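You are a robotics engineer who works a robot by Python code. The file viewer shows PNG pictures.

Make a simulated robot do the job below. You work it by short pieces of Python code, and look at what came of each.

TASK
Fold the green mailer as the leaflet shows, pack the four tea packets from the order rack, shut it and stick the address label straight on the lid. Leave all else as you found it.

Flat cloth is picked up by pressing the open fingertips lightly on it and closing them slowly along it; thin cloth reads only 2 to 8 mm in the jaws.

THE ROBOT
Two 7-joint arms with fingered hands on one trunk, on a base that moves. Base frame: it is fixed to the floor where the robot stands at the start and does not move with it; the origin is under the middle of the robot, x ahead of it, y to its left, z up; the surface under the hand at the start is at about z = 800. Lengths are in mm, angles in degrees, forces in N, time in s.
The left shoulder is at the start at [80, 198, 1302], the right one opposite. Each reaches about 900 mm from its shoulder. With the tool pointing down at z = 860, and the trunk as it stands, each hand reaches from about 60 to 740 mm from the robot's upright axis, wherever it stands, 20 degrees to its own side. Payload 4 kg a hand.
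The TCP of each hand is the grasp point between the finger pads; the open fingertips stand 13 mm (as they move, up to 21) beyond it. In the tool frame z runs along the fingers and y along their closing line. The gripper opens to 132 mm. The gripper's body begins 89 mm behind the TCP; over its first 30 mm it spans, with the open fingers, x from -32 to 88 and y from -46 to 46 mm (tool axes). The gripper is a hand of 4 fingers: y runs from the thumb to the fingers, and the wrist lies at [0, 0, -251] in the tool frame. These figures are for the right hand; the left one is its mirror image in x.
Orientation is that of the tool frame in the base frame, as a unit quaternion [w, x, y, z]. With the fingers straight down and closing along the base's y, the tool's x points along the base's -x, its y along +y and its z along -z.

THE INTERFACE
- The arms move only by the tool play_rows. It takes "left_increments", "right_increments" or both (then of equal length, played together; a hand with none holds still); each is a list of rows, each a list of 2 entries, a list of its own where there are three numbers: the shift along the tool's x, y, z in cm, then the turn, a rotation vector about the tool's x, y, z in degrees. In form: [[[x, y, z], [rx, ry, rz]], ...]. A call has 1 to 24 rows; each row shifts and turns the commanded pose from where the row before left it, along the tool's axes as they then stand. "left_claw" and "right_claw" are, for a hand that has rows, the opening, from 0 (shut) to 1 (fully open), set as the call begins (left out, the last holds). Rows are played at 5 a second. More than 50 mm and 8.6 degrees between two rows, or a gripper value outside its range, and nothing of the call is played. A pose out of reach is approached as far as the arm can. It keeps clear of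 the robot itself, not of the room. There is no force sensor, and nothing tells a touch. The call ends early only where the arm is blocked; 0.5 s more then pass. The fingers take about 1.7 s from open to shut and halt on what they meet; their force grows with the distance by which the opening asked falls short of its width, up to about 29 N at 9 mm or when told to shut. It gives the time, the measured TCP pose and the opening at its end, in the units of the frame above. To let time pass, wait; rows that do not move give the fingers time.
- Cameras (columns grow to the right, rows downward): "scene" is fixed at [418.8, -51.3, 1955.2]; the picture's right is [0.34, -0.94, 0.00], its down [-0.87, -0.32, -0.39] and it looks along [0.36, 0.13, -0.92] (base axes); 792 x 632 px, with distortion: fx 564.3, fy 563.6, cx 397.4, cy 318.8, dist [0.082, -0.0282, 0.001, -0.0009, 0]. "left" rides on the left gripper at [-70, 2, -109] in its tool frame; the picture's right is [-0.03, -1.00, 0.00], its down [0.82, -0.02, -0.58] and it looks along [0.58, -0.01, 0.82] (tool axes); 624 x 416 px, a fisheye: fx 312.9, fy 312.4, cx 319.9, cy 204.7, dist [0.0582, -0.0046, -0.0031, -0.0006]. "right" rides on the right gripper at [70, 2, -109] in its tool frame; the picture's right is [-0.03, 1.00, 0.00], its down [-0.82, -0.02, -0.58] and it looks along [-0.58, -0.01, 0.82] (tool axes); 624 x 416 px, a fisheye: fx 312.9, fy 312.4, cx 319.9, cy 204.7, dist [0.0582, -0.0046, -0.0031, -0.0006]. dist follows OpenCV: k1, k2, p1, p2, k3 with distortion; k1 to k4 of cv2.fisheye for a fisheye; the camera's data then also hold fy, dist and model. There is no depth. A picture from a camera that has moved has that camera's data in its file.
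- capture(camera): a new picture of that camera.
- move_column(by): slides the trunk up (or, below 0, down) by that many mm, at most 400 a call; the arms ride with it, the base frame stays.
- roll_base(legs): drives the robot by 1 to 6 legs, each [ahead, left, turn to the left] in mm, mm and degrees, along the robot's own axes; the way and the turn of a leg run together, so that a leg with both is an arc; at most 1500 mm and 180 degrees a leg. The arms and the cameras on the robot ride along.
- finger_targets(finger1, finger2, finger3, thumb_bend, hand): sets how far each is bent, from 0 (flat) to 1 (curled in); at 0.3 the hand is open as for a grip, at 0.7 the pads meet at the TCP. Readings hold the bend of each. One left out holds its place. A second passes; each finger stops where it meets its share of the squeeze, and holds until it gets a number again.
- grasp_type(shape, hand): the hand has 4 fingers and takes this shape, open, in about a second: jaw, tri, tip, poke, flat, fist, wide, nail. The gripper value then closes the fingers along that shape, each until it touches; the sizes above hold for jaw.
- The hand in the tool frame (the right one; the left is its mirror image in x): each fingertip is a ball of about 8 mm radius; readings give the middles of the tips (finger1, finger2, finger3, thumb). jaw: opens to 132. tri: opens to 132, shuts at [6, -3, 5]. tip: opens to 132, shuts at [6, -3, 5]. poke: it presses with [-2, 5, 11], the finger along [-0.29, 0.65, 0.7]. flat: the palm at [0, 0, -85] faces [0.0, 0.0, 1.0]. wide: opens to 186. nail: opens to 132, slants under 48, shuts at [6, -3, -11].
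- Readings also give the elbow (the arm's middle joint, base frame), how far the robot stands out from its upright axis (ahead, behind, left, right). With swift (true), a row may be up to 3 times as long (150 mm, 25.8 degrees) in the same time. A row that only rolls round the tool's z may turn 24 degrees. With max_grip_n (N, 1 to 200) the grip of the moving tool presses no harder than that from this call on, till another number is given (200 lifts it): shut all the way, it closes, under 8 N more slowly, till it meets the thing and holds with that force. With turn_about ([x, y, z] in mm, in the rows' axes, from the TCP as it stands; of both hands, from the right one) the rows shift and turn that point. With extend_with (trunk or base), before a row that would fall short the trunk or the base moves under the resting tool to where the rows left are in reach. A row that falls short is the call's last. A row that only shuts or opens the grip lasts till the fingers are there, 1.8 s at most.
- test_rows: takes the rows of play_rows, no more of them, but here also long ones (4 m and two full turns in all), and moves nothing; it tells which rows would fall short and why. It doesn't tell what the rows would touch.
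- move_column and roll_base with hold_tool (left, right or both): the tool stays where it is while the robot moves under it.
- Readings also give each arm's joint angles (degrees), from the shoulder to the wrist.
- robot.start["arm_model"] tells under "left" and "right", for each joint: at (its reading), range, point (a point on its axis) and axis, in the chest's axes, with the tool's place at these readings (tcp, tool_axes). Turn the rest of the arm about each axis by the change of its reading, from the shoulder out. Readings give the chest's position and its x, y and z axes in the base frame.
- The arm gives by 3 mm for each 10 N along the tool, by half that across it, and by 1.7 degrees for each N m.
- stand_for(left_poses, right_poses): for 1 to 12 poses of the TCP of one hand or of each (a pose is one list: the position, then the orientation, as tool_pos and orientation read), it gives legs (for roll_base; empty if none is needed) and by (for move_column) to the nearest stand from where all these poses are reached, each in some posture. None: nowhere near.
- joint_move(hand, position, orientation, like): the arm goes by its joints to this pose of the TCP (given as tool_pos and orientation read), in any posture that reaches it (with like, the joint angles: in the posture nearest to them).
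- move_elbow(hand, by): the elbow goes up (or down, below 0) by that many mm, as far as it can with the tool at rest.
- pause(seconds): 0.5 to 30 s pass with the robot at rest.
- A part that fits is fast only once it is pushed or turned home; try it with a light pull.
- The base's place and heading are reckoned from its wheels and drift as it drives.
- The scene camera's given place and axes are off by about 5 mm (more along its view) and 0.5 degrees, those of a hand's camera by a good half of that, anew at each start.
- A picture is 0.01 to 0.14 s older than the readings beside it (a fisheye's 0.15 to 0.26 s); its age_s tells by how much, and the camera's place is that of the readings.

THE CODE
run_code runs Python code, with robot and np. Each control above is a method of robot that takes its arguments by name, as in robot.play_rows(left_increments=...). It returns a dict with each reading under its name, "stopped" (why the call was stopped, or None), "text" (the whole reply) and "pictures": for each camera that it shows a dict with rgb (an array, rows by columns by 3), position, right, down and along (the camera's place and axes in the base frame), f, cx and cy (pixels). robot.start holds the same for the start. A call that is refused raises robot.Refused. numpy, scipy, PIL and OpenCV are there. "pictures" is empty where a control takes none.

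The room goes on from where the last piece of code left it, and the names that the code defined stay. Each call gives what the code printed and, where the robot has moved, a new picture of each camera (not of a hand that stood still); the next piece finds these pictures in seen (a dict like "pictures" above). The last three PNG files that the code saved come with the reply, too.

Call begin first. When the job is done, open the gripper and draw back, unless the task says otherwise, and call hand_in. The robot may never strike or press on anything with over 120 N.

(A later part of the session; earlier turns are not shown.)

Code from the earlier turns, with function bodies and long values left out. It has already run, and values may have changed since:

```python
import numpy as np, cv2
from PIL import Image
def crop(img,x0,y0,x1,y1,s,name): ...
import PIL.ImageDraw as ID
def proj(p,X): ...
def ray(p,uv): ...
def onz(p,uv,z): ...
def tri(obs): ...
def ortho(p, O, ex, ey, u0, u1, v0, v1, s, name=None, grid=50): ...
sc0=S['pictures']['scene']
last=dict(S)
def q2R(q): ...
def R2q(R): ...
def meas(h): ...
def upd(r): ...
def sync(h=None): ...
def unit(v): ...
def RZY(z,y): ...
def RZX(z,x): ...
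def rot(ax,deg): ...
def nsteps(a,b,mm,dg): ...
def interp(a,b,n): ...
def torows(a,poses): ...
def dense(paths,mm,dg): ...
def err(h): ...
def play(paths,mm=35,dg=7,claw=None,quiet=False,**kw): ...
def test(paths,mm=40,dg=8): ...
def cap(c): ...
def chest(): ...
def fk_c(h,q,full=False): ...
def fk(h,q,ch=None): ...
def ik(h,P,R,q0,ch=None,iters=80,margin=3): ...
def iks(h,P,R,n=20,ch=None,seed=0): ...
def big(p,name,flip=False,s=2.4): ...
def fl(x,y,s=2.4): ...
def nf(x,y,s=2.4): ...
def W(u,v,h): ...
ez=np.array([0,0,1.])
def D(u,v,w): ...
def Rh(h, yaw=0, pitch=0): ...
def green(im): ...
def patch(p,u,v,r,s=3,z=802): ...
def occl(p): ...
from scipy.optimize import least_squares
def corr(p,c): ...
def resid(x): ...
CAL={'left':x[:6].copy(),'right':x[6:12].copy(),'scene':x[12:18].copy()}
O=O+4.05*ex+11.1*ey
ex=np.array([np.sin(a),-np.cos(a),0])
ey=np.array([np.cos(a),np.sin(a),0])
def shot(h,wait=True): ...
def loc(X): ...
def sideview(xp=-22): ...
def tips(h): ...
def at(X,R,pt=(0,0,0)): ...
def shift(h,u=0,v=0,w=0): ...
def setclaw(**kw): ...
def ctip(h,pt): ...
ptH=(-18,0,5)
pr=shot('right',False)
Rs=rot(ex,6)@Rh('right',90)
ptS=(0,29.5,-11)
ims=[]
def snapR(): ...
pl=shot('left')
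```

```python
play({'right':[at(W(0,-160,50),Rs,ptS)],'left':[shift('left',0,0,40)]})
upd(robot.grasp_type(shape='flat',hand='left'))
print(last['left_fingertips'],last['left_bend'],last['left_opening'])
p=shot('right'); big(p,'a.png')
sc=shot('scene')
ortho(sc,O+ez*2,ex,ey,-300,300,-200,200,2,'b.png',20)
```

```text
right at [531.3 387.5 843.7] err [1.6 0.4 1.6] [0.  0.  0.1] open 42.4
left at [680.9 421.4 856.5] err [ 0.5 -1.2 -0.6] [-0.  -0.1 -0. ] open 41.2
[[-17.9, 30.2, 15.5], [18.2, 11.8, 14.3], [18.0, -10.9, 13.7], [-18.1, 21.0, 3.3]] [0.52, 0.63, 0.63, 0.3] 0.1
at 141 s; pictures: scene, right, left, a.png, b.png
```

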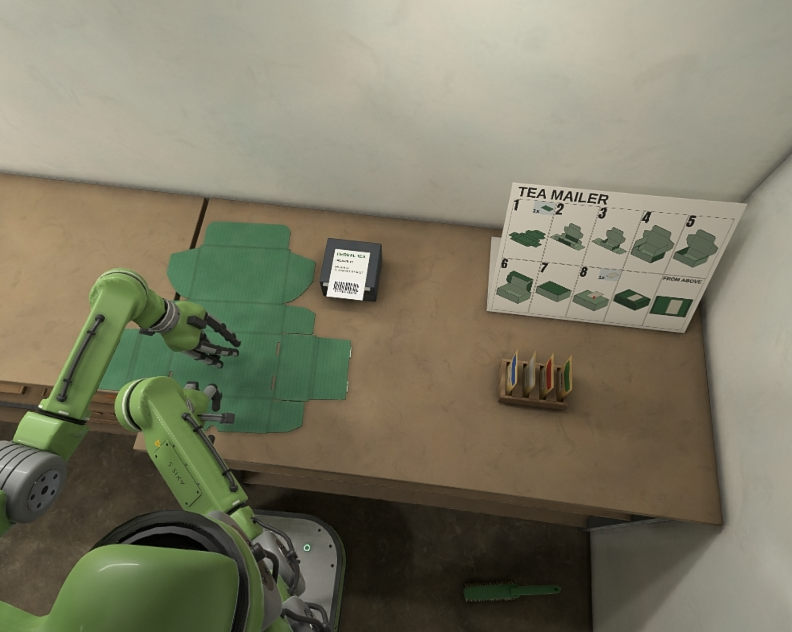

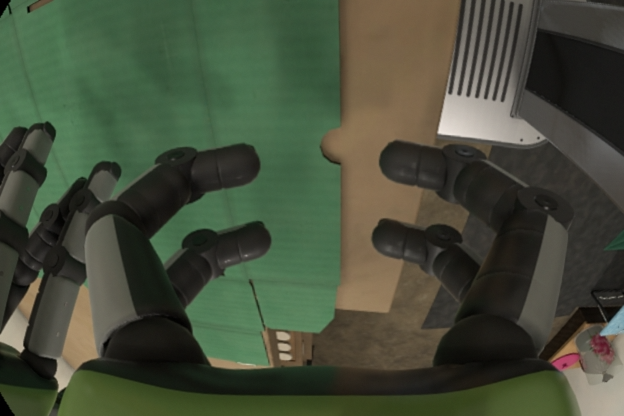

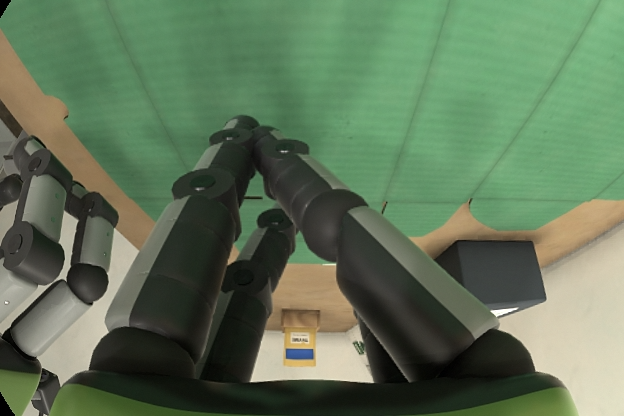

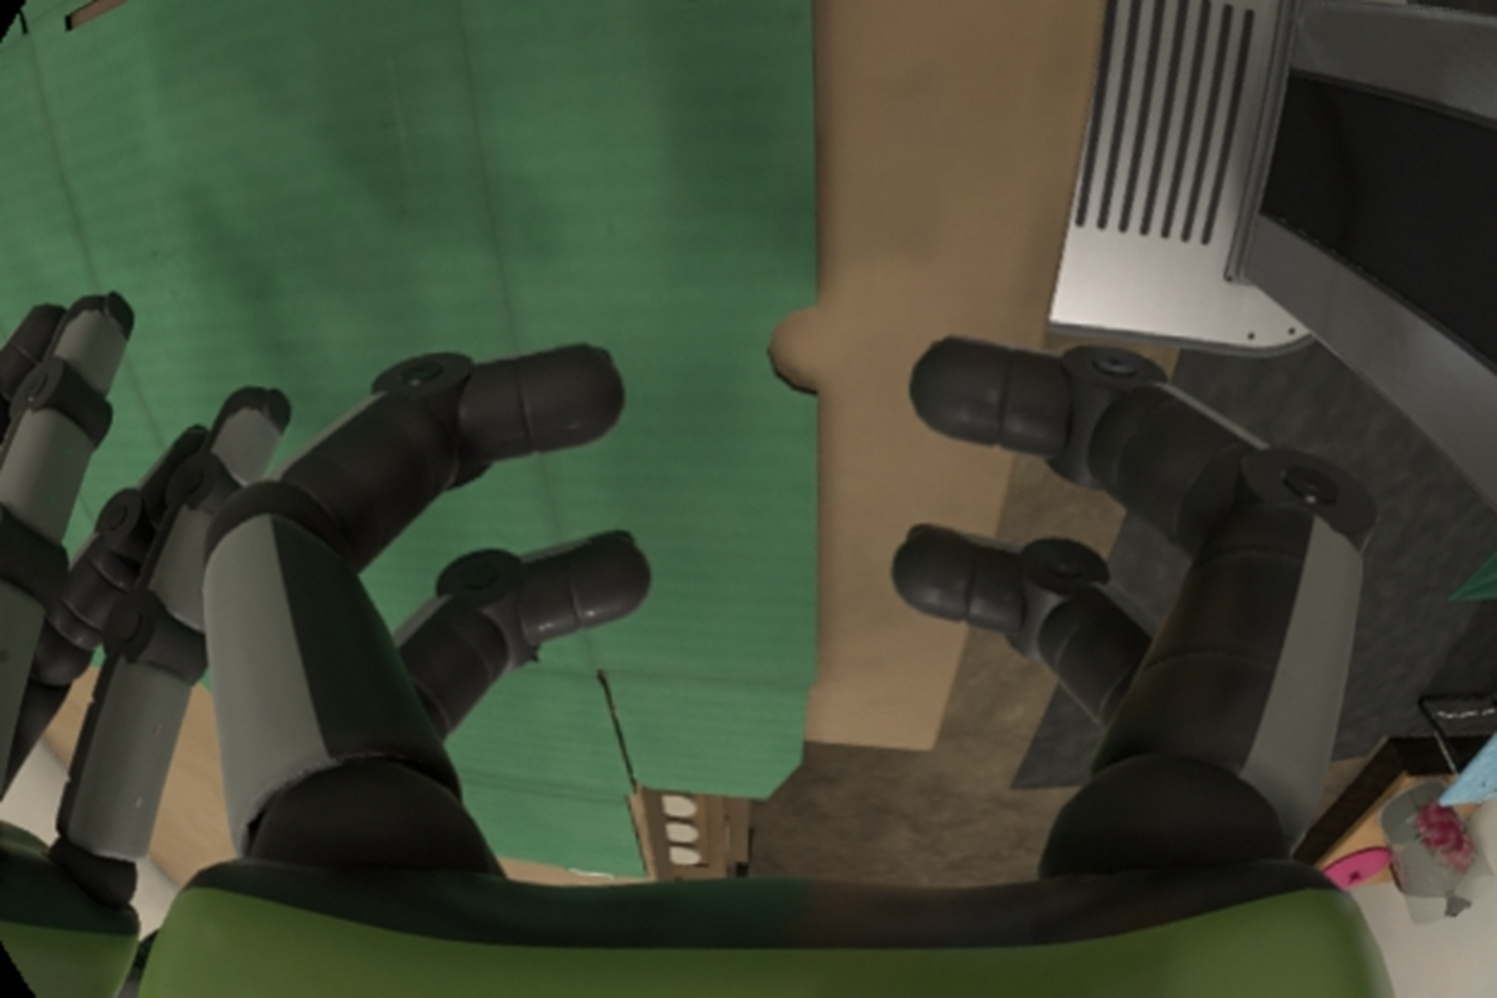

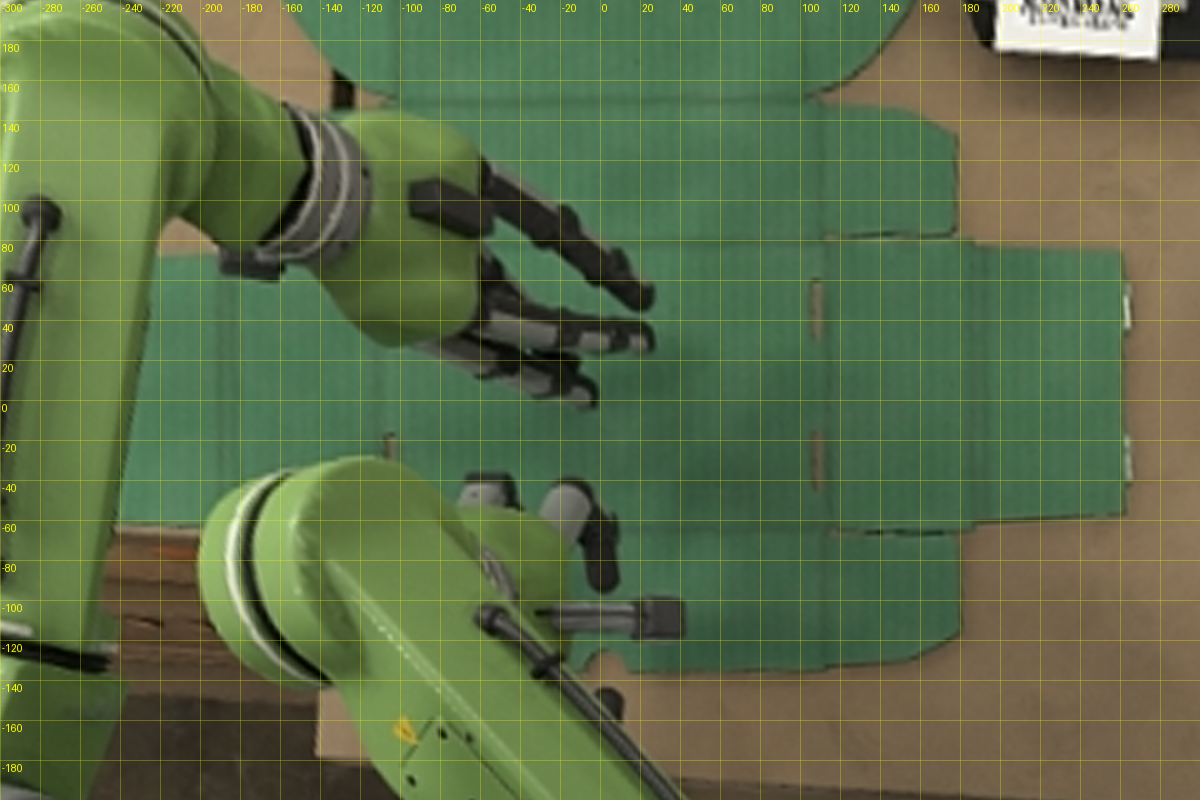

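```python
O0,ex0,ey0,a0=O.copy(),ex.copy(),ey.copy(),16.7
POSE=[0,0,0]
def setpose(u,v,yaw):
    global O,ex,ey,POSE
    POSE=[u,v,yaw]; O=O0+u*ex0+v*ey0; a=np.radians(a0+yaw); ex=np.array([np.sin(a),-np.cos(a),0]); ey=np.array([np.cos(a),np.sin(a),0])
def relpose(du,dv,dyaw=0):
    X=O+du*ex+dv*ey-O0; setpose(float(X@ex0),float(X@ey0),POSE[2]+dyaw)
PAN={}
def addp(n,par,hp,ax,poly): PAN[n]=(par,np.array(list(hp)+[1.]),np.array(list(ax)+[0.]),np.array([list(p)+[2.] for p in poly],float))
addp('base',None,(0,0),(1,0),[(-112.5,-71.5),(112.5,-71.5),(112.5,71.5),(-112.5,71.5)])
addp('F','base',(0,-71.5),(-1,0),[(-110,-71.5),(-110,-143),(-11,-143),(-8,-135),(0,-132),(8,-135),(11,-143),(110,-143),(110,-71.5)])
addp('B','base',(0,71.5),(1,0),[(-110,71.5),(-110,143),(110,143),(110,71.5)])
addp('lid','B',(0,143),(1,0),[(-102,143),(-102,283),(102,283),(102,143)])
addp('tuck','lid',(0,283),(1,0),[(-98,283),(-98,328),(-93,342),(-80,347),(80,347),(93,342),(98,328),(98,283)])
for s,n in ((1,'R'),(-1,'L')):
    m=lambda P:[(s*u,v) for u,v in P]
    addp('F'+n,'F',(s*110,0),(0,-s),m([(110,-75),(173,-75),(177.5,-80),(177.5,-125),(153,-138),(110,-141)]))
    addp('B'+n,'B',(s*110,0),(0,-s),m([(110,75),(173,75),(177.5,80),(177.5,125),(153,138),(110,141)]))
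    addp('O'+n,'base',(s*112.5,0),(0,-s),m([(112.5,-73),(185.5,-73),(185.5,73),(112.5,73)]))
    addp('S'+n,'O'+n,(s*185.5,0),(0,-s),m([(185.5,-69),(192,-69),(192,69),(185.5,69)]))
    addp('I'+n,'S'+n,(s*192,0),(0,-s),m([(192,-69),(261,-66),(261,-50),(264,-49),(264,-26),(261,-25),(261,25),(264,26),(264,49),(261,50),(261,66),(192,69)]))
    addp('W'+n,'lid',(s*102,0),(0,-s),m([(102,146),(115,148),(130,157),(147,177),(165,203),(165,254),(102,277)]))
ANG={n:0. for n in PAN}
def ptf(n,A):
    par,hp,ax,_=PAN[n]
    if par is None: return np.eye(3),np.zeros(3)
    R,t=ptf(par,A); Ri=rot(ax,A.get(n,0)); return R@Ri,R@(hp-Ri@hp)+t
def ppt(n,p,A=None):
    R,t=ptf(n,{**ANG,**(A or {})}); p=np.array(p,float)
    return p@R.T+t
def Wv(q): q=np.array(q,float); return np.array([O[0],O[1],800.])+q@np.stack([ex,ey,ez])
def overlay(p,A=None,s=2.4,only=None,flip=False,box=None,name=None,col=(255,255,0,200)):
    im=Image.fromarray(p['rgb']).resize((int(p['rgb'].shape[1]*s),int(p['rgb'].shape[0]*s)),Image.LANCZOS); d=ID.Draw(im,'RGBA')
    polys=[(n,ppt(n,PAN[n][3],A)) for n in (only or PAN)]
    if not only or 'base' in only:
        polys+=[('s',np.array([(a*104,b*23,2),(a*109,b*23,2),(a*109,b*53,2),(a*104,b*53,2)],float)) for a in (1,-1) for b in (1,-1)]
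    for n,P in polys:
        for i in range(len(P)):
            L=np.linspace(P[i],P[(i+1)%len(P)],12); uv=(proj(p,Wv(L))+.5)*s-.5
            if np.abs(uv).max()<5000: d.line([tuple(x) for x in uv],fill=col,width=1)
    if box: im=im.crop([int(b*s) for b in box])
    if flip: im=im.rotate(180)
    if name: im.save(name)
    return im
scref=corr(sc0,CAL['scene'])
def flatpatch(p,Oo,exx,eyy,u,v,r,s=3): return green(ortho(p,Oo+ez*2,exx,eyy,u-r,u+r,v-r,v+r,s,None,0))
FE=[(s*u,v) for s in (1,-1) for u,v in [(107,38),(107,-38),(261,66),(261,-66),(185,70),(185,-70),(177,124),(177,-124),(165,254),(100,279),(92,343)]]
def track(p=None,fe=None,rng=15,apply=True,thr=0.8):
    p=p or shot('scene'); A=[];B=[]
    for u,v in (fe or FE):
        T_=flatpatch(scref,O0,ex0,ey0,u,v,18); I_=flatpatch(p,O,ex,ey,u,v,18+rng)
        res=cv2.matchTemplate(I_,T_,cv2.TM_CCOEFF_NORMED); _,mx,_,l=cv2.minMaxLoc(res)
        if mx>thr: A.append((u,v)); B.append((u+l[0]/3-rng,v-(l[1]/3-rng)))
    A=np.array(A,float);B=np.array(B)
    if len(A)<2: print('track failed',A,B); return
    f=lambda x:(A@np.array([[np.cos(x[2]),np.sin(x[2])],[-np.sin(x[2]),np.cos(x[2])]])+x[:2]-B).ravel()
    s_=least_squares(f,np.zeros(3),loss='cauchy',f_scale=0.7)
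    print('track',len(A),'d',np.round([s_.x[0],s_.x[1],np.degrees(s_.x[2])],2),'res',np.round(np.median(np.abs(s_.fun)),2))
    if apply: relpose(s_.x[0],s_.x[1],np.degrees(s_.x[2]))
track(sc); print(POSE)
overlay(sc,s=4,box=(70,200,400,460),name='a.png')
upd(robot.grasp_type(shape='jaw',hand='left'))
```

```text
track 15 d [0.49 8.45 0.15] res 0.17
[0.4931739914318334, 8.44508838450286, np.float64(0.14969625074491863)]
at 142 s; pictures: scene, left, a.png
```

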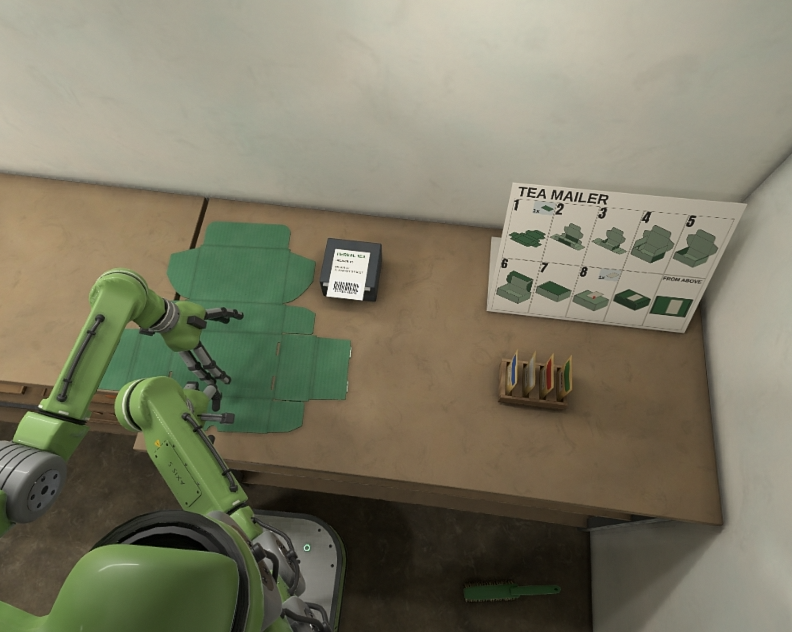

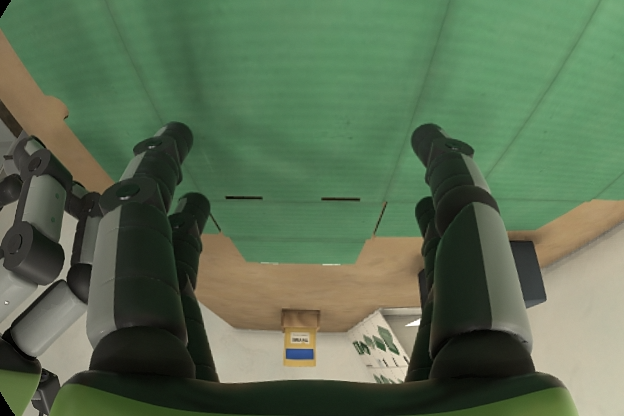

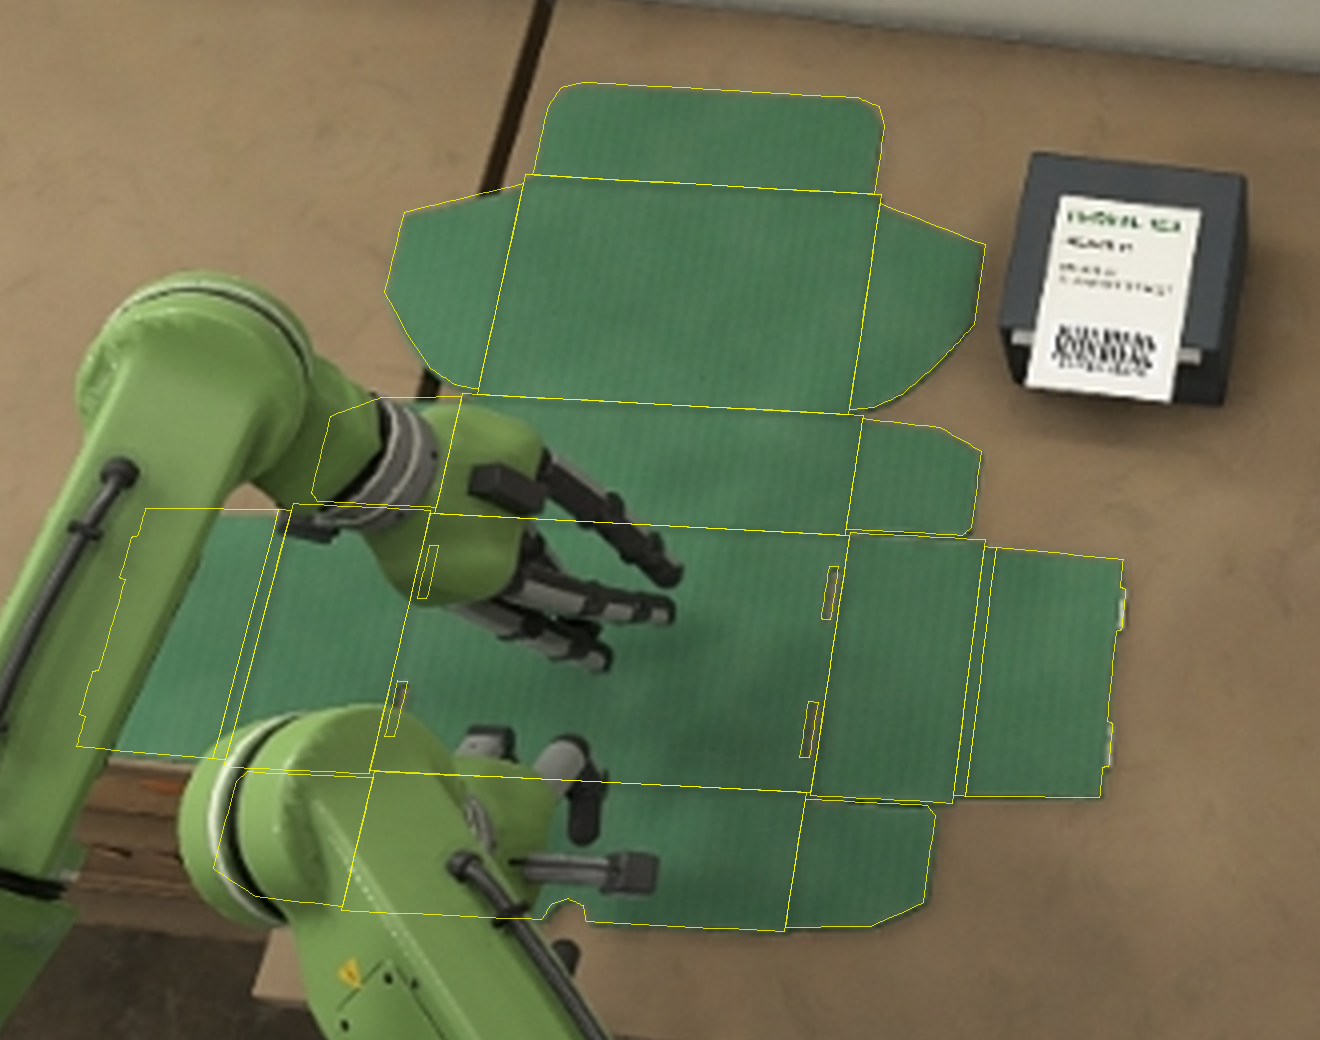

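```python
setclaw(left=0.0)
RH=Rh('left',-90,28)
play({'left':[at(W(-10,15,25),RH,ptH)]},quiet=True)
play({'left':[at(W(-10,15,7.5),RH,ptH)]},mm=4); print(tips('left').tolist())
Rs=rot(ex,14)@Rh('right',90)
play({'right':[at(W(0,-157,25),Rs,ptS)]},quiet=True)
play({'right':[at(W(0,-157,6),Rs,ptS)]},mm=4); print(tips('right').tolist())
play({'right':[at(W(0,-146,6),Rs,ptS)]},mm=2); print(tips('right').tolist())
ims=[]; snapR()
path=[]
for th in np.arange(2,31,2.):
    t=np.radians(th); r=73.0
    # nail tip follows the edge; ball centre stays 7.5 above it
    path.append(at(W(0,-71.5-r*np.cos(t)-1.5,7+r*np.sin(t)),rot(ex,14+min(th,12))@Rh('right',90),ptS))
play({'right':path},mm=5); snapR()
Image.fromarray(np.hstack(ims)).save('a.png')
pl=shot('left',False); big(pl,'b.png',True)
```

```text
left at [678.3 427.8 826.1] err [0.9 0.6 5.7] [ 0.3 -0.1  0.2] open 0.0
[[-10.8, 11.1, 12.7], [20.8, 13.8, 31.3], [21.1, 23.6, 29.7], [-10.6, 20.4, 12.9]]
right at [541.5 389.2 803.5] err [-0.2 -0.6  1. ] [-0.1  0.2 -0.1] open 42.4
[[18.9, -157.1, 7.4], [-18.0, -157.1, 7.2], [-17.5, -100.0, 21.4], [19.5, -99.4, 21.0]]
right at [550.6 393.3 805.8] err [-1.6  0.3  3.3] [-0.2  0.5 -0.2] open 43.7
[[17.5, -149.7, 9.4], [-18.6, -148.6, 8.5], [-18.7, -90.0, 23.6], [18.3, -89.4, 23.1]]
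[[17.0, -149.0, 8.3], [-19.8, -148.8, 8.7]] [-1.8  0.3  3.5] 43.4
right at [562.  395.5 845.4] err [ 0.4 -0.3 -1.1] [ 0.2  0.2 -0.1] open 42.8
[[18.3, -135.4, 42.4], [-17.1, -136.6, 42.1]] [ 0.4 -0.4 -1.3] 42.8
at 157 s; pictures: scene, right, left, a.png, b.png
```

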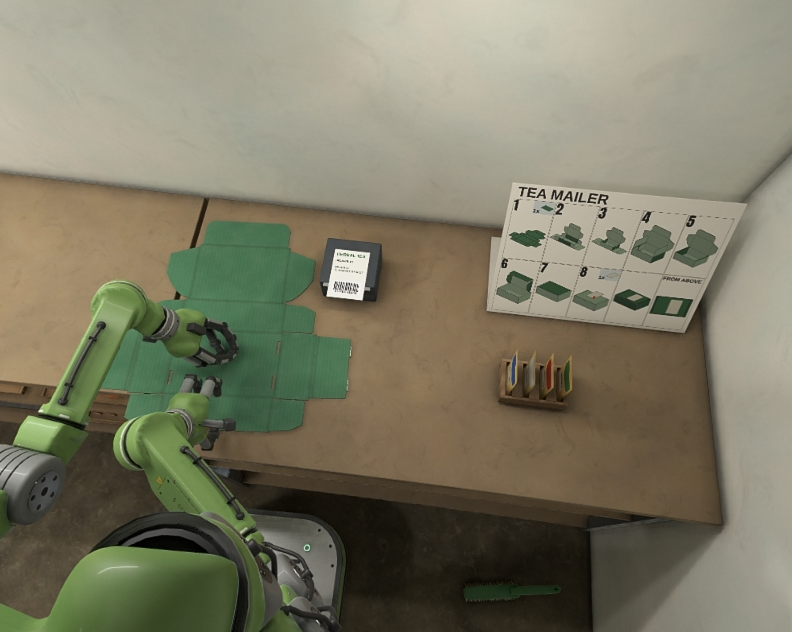

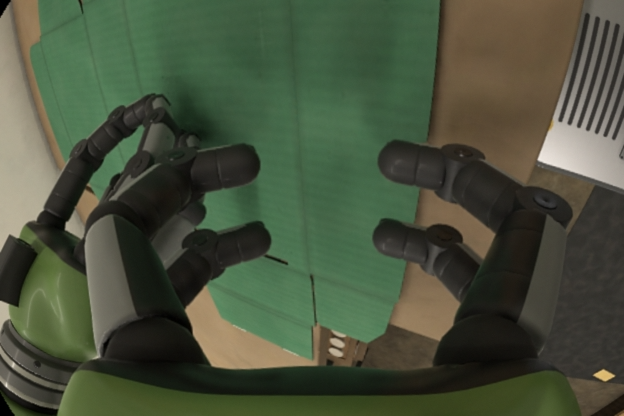

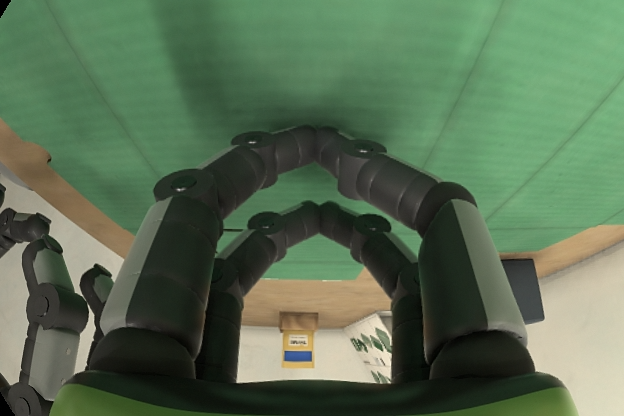

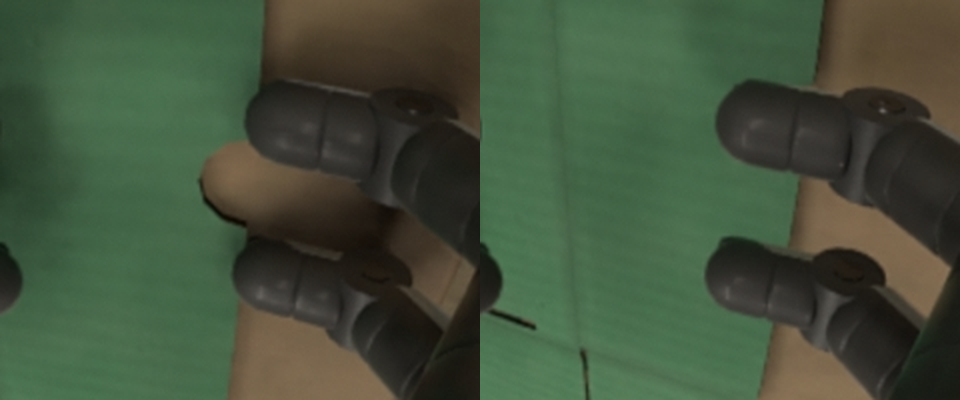

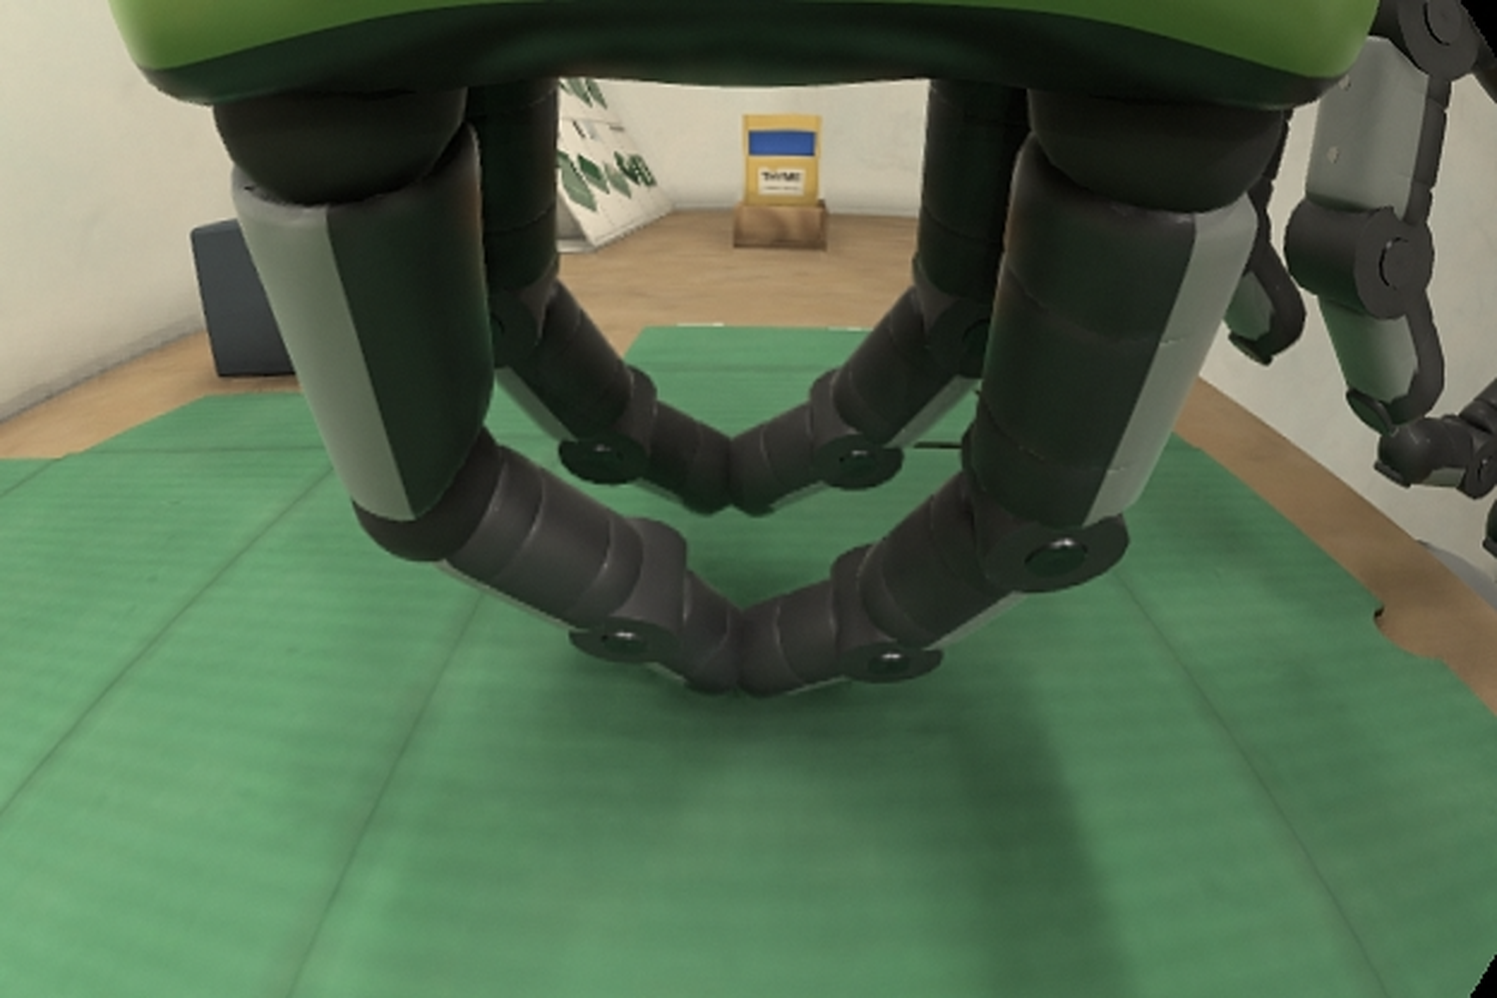

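```python
play({'right':[(W(60,-170,110),Rs),(W(200,-120,150),Rh('right',60))],'left':[shift('left',0,0,40)]},quiet=True)
track()
setclaw(left=1.0)
play({'left':[at(W(0,55,25),RH,ptH)]},quiet=True)
play({'left':[at(W(0,55,8.5),RH,ptH)]},mm=4); print(tips('left').tolist())
play({'left':[shift('left',0,-20,0)]},mm=5); 
track(rng=25); print(POSE)
```

```text
track 14 d [0.04 2.07 0.08] res 0.26
left at [721.9 430.1 824.6] err [1.3 0.3 3.2] [0.3 0.1 0.2] open 131.5
[[0.6, -18.2, 11.4], [31.4, -18.0, 27.7], [31.5, 131.3, 28.1], [-0.2, 130.0, 11.1]]
left at [704.3 423.6 823.9] err [ 2.9 -0.4  2.5] [0.3 0.1 0.2] open 131.5
track 15 d [-0.01 -0.04  0.01] res 0.27
[0.5182478502616246, 10.476851262615604, np.float64(0.2330263765211732)]
at 165 s; pictures: scene, right, left
```

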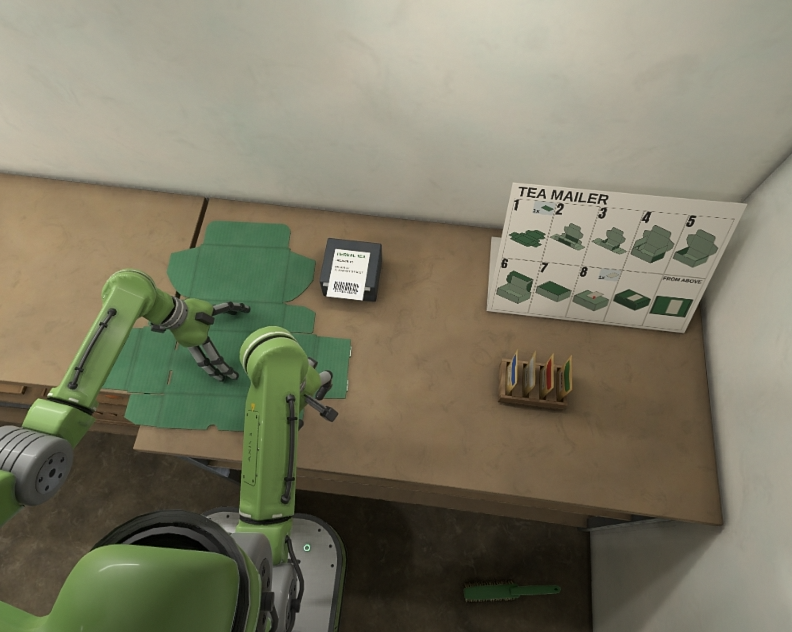

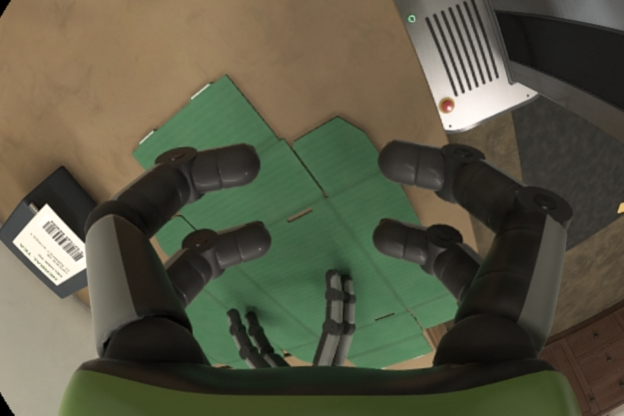

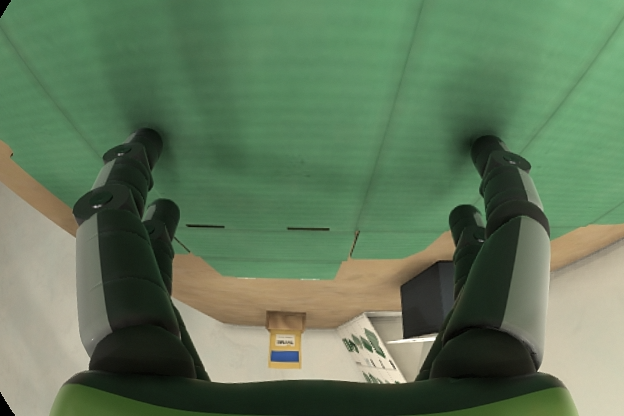

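```python
play({'left':[shift('left',0,0,25)]},quiet=True)
RV=Rh('left',-90,0)
play({'left':[at(W(0,55,30),RV,(0,0,5))]},quiet=True)
for hh in (12,10,8.5):
    play({'left':[at(W(0,55,hh),RV,(0,0,5))]},mm=4); print(tips('left')[:,2].tolist())
play({'left':[shift('left',0,-20,0)]},mm=5); 
track(rng=25); print(POSE)
```

```text
left at [716.5 441.3 816.4] err [-0.1 -1.5 -0.6] [ 0.1 -0.1  0.1] open 131.3
[11.5, 10.9, 11.3, 10.9]
left at [717.2 441.6 814.7] err [ 0.6 -1.2 -0.3] [ 0.1 -0.1  0.1] open 131.3
[9.8, 9.2, 9.6, 9.2]
left at [717.4 441.9 815.1] err [ 0.8 -0.9  1.6] [ 0.1 -0.1  0.1] open 131.3
[10.2, 9.6, 10.0, 9.6]
left at [698.1 437.2 817.2] err [0.6 0.2 3.7] [-0.1  0.1  0.2] open 131.8
track 14 d [ -0.4  -10.61  -0.06] res 0.15
[0.1650988153191085, -0.13821055804303858, np.float64(0.16957385591145563)]
at 171 s; pictures: scene, left
```

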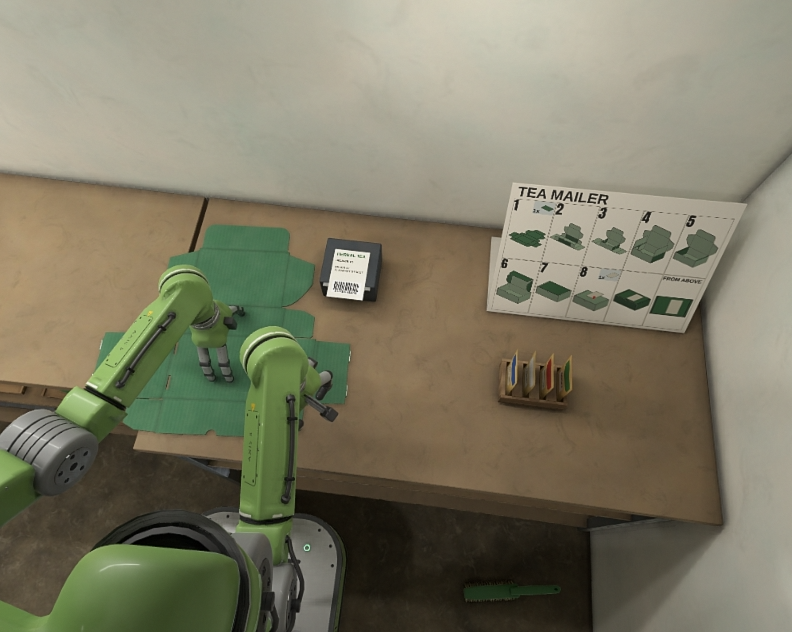

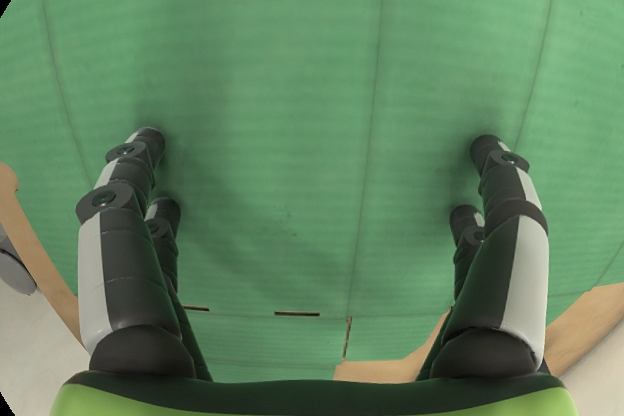

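```python
print(last['left_fingertips'])
for i in range(3):
    play({'left':[shift('left',0,-24,0)]},mm=6,quiet=True); relpose(0,-20)
    track(rng=25); print(POSE, err('left')[0], last['left_fingertips'])
```

```text
[[-18.1, 73.3, 5.1], [16.9, 73.0, 4.6], [17.6, -74.9, 5.2], [-18.6, -73.5, 5.6]]
track 14 d [0.27 9.11 0.02] res 0.17
[0.47169304913429067, -11.029059018112394, np.float64(0.19155595446340407)] [-0.4 -0.8  1.9] [[-18.1, 74.1, 5.0], [18.6, 73.7, 5.7], [17.6, -74.9, 5.2], [-17.6, -74.1, 5.1]]
track 14 d [-0.4   9.43 -0.02] res 0.17
[0.10300298907170093, -21.600390099949994, np.float64(0.16847058532296044)] [-0.8  0.2  2.5] [[-18.1, 74.1, 5.0], [18.6, 73.7, 5.7], [17.6, -74.9, 5.2], [-19.2, -74.3, 4.9]]
track 14 d [0.01 9.12 0.06] res 0.36
[0.14161828936342846, -32.482641630420154, np.float64(0.22872172275972794)] [-0.9 -1.6  1.9] [[-18.3, 74.9, 4.6], [18.6, 73.7, 5.7], [17.6, -74.9, 5.2], [-18.5, -73.4, 4.8]]
at 174 s; pictures: scene, left
```

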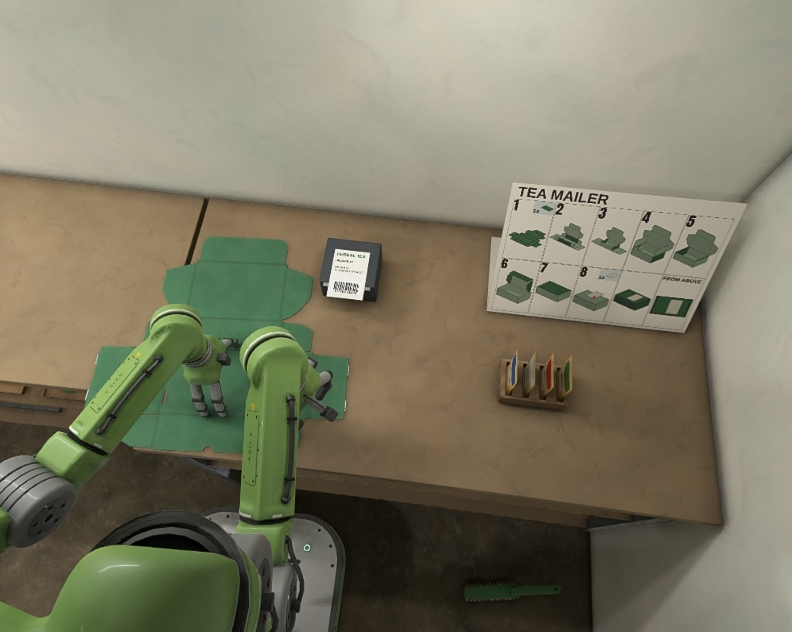

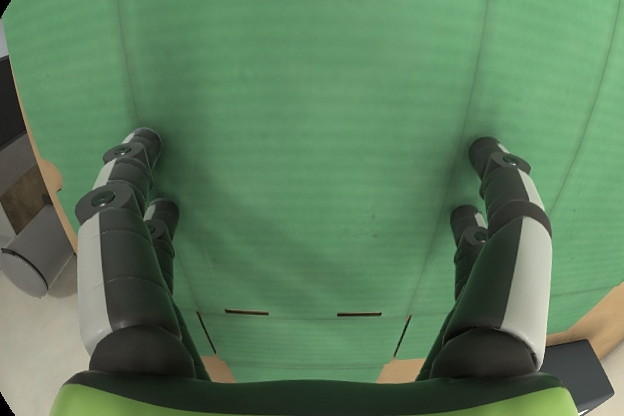

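```python
play({'left':[shift('left',0,0,15),at(W(0,60,24),RV,(0,0,5))]},quiet=True)
play({'left':[at(W(0,60,8.3),RV,(0,0,5))]},mm=5,quiet=True)
for i in range(2):
    play({'left':[shift('left',0,-42,0)]},mm=7,quiet=True); relpose(0,-19)
    track(rng=20); print(POSE, err('left')[0])
play({'left':[shift('left',0,0,40)]},quiet=True)
sc=shot('scene'); ortho(sc,O,ex,ey,-300,300,-200,200,2,'a.png',20)
```

```text
track 14 d [-0.04  1.94  0.05] res 0.25
[0.1714196055887907, -49.54374991814338, np.float64(0.27735430916617887)] [ 1.6 -0.9  1. ]
track 14 d [ 0.17 -4.48 -0.03] res 0.25
[0.45629434385062667, -73.02268966686621, np.float64(0.24417836451089886)] [-0.2 -0.5  2.4]
at 181 s; pictures: scene, left, a.png
```

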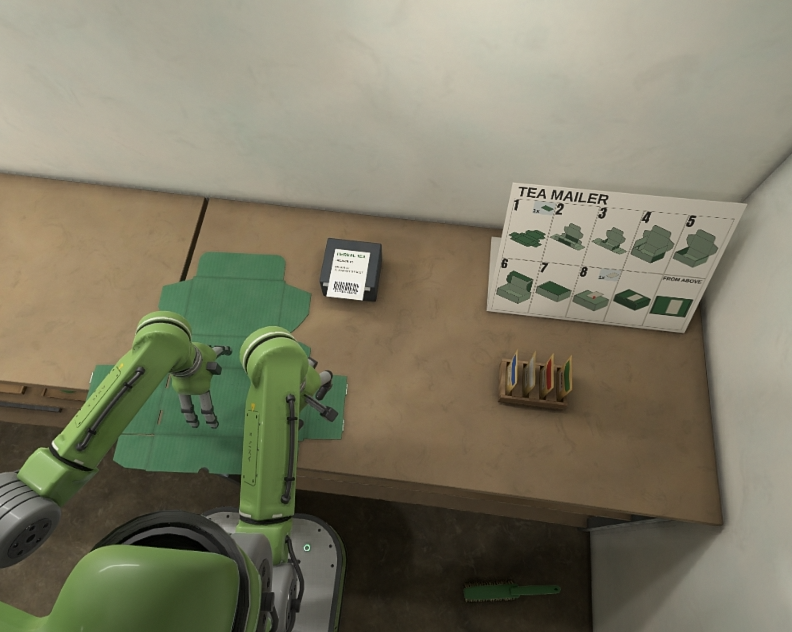

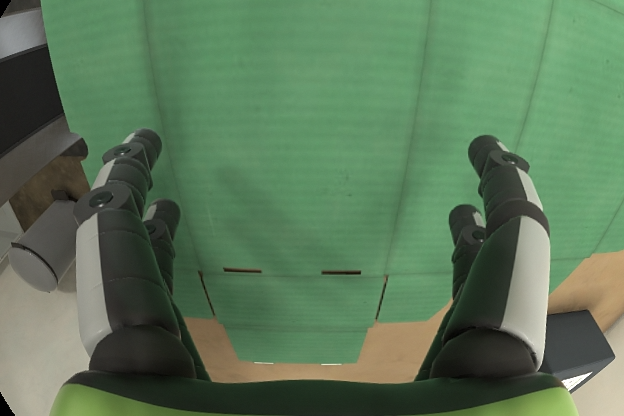

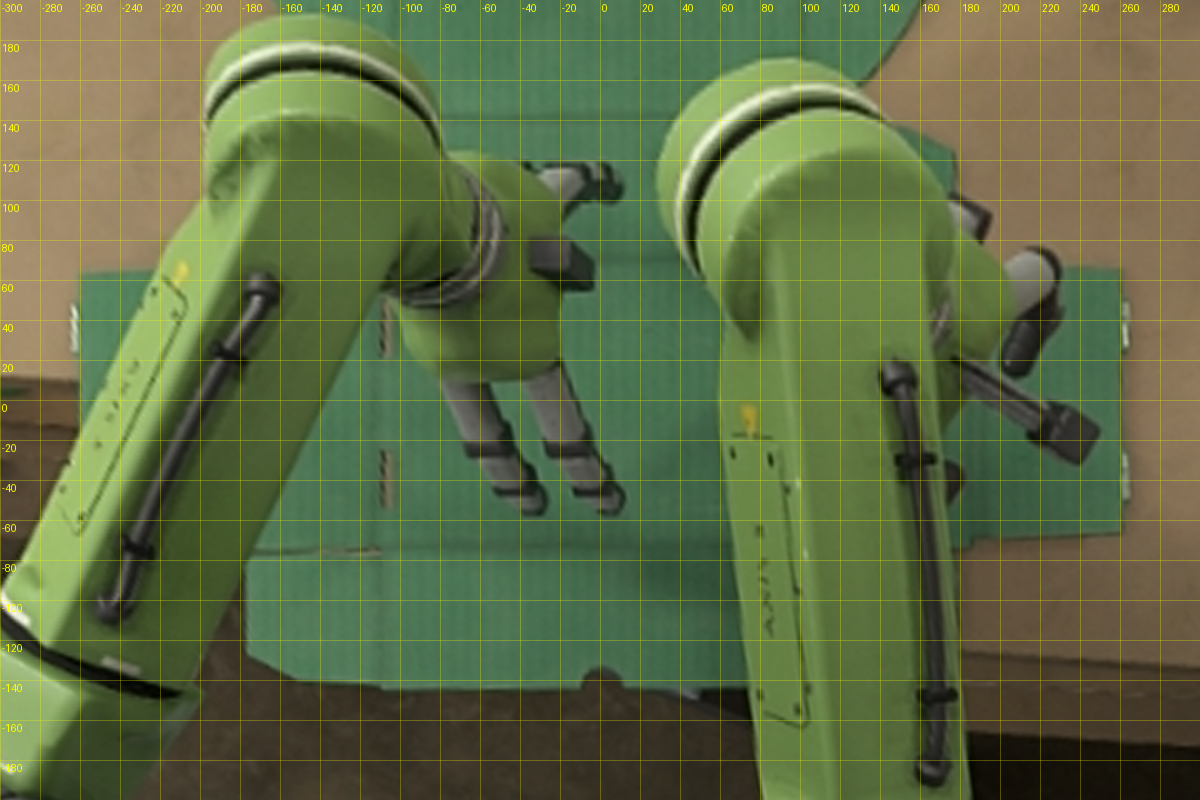

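```python
setclaw(left=0.0)
RH=Rh('left',-90,28)
play({'left':[at(W(-35,22,30),RH,ptH)]},quiet=True)
play({'left':[at(W(-35,22,8.5),RH,ptH)]},mm=5)
Rs=rot(ex,28)@Rh('right',90)
def wallpt(n,p,th,**A): return Wv(ppt(n,p,{n:th,**A}))
path=[(W(120,-150,110),rot(ex,15)@Rh('right',90)),at(W(35,-165,40),Rs,ptS),at(W(35,-165,-11),Rs,ptS),at(W(35,-134,-11),Rs,ptS)]
path2=[at(wallpt('F',(35,-134,-8),th),Rs,ptS) for th in range(0,121,15)]
print(test({'right':path+path2}))
```

```text
left at [598.1 428.9 825.7] err [-0.7 -0.9  4.3] [ 0.1 -0.1 -0.2] open 0.0
every row is in reach
right fingertips at the last pose, as now bent (base frame): [[554.0, 338.0, 860.0], [543.0, 372.0, 859.0], [593.0, 388.0, 887.0], [604.0, 353.0, 887.0]]
at 189 s; pictures: scene, left
```

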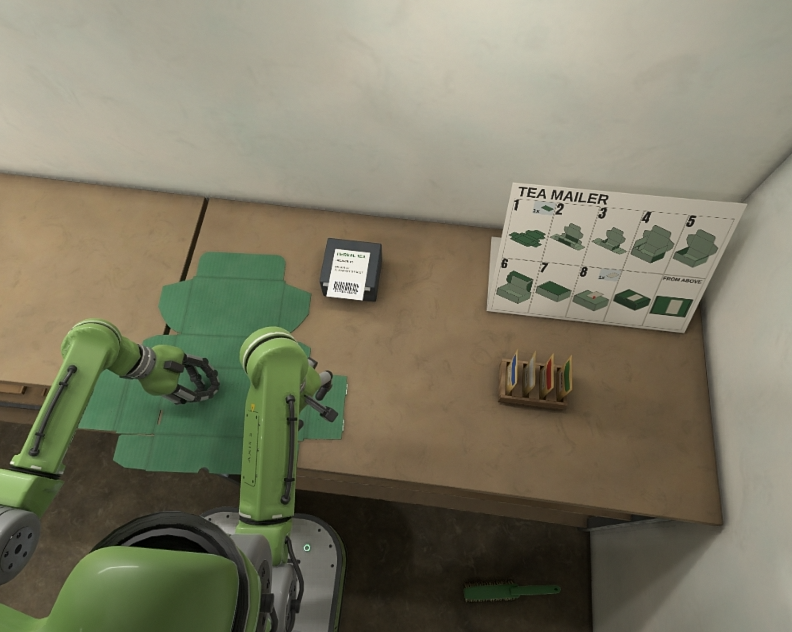

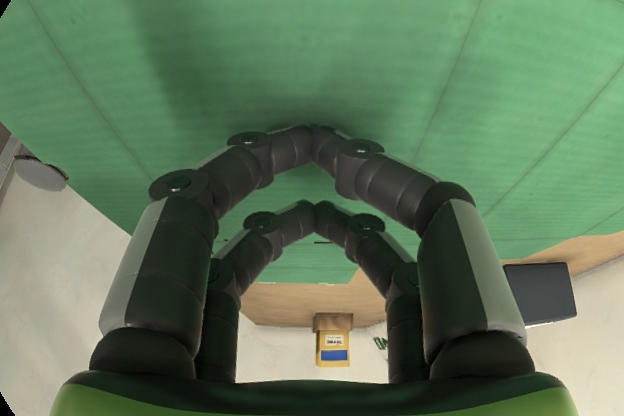

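```python
play({'right':path[:2]},quiet=True)
play({'right':path[2:]},mm=10)
play({'right':[at(wallpt('F',(35,-134,-8),th),Rs,ptS) for th in range(0,46,5)]},mm=10)
print(tips('right').tolist(), err('left'))
pr=shot('right'); overlay(pr,{'F':45},name='a.png',only=['base','F','FL','FR'])
sc=shot('scene'); overlay(sc,{'F':45},s=4,box=(70,240,400,500),name='b.png')
```

```text
right at [495.6 339.  791.4] err [-0.3 -0.4 -1.7] [0.1 0.1 0. ] open 42.8
right at [506.6 342.9 841.6] err [-0.7  0.  -1.4] [ 0.1 -0.2  0. ] open 44.0
[[53.2, -124.9, 37.0], [16.9, -124.1, 36.4], [16.8, -70.7, 65.5], [53.8, -70.0, 65.2]] (array([2.9, 0.1, 7.6]), array([ 0.2, -0.1, -0.1]))
at 196 s; pictures: scene, right, left, a.png, b.png
```

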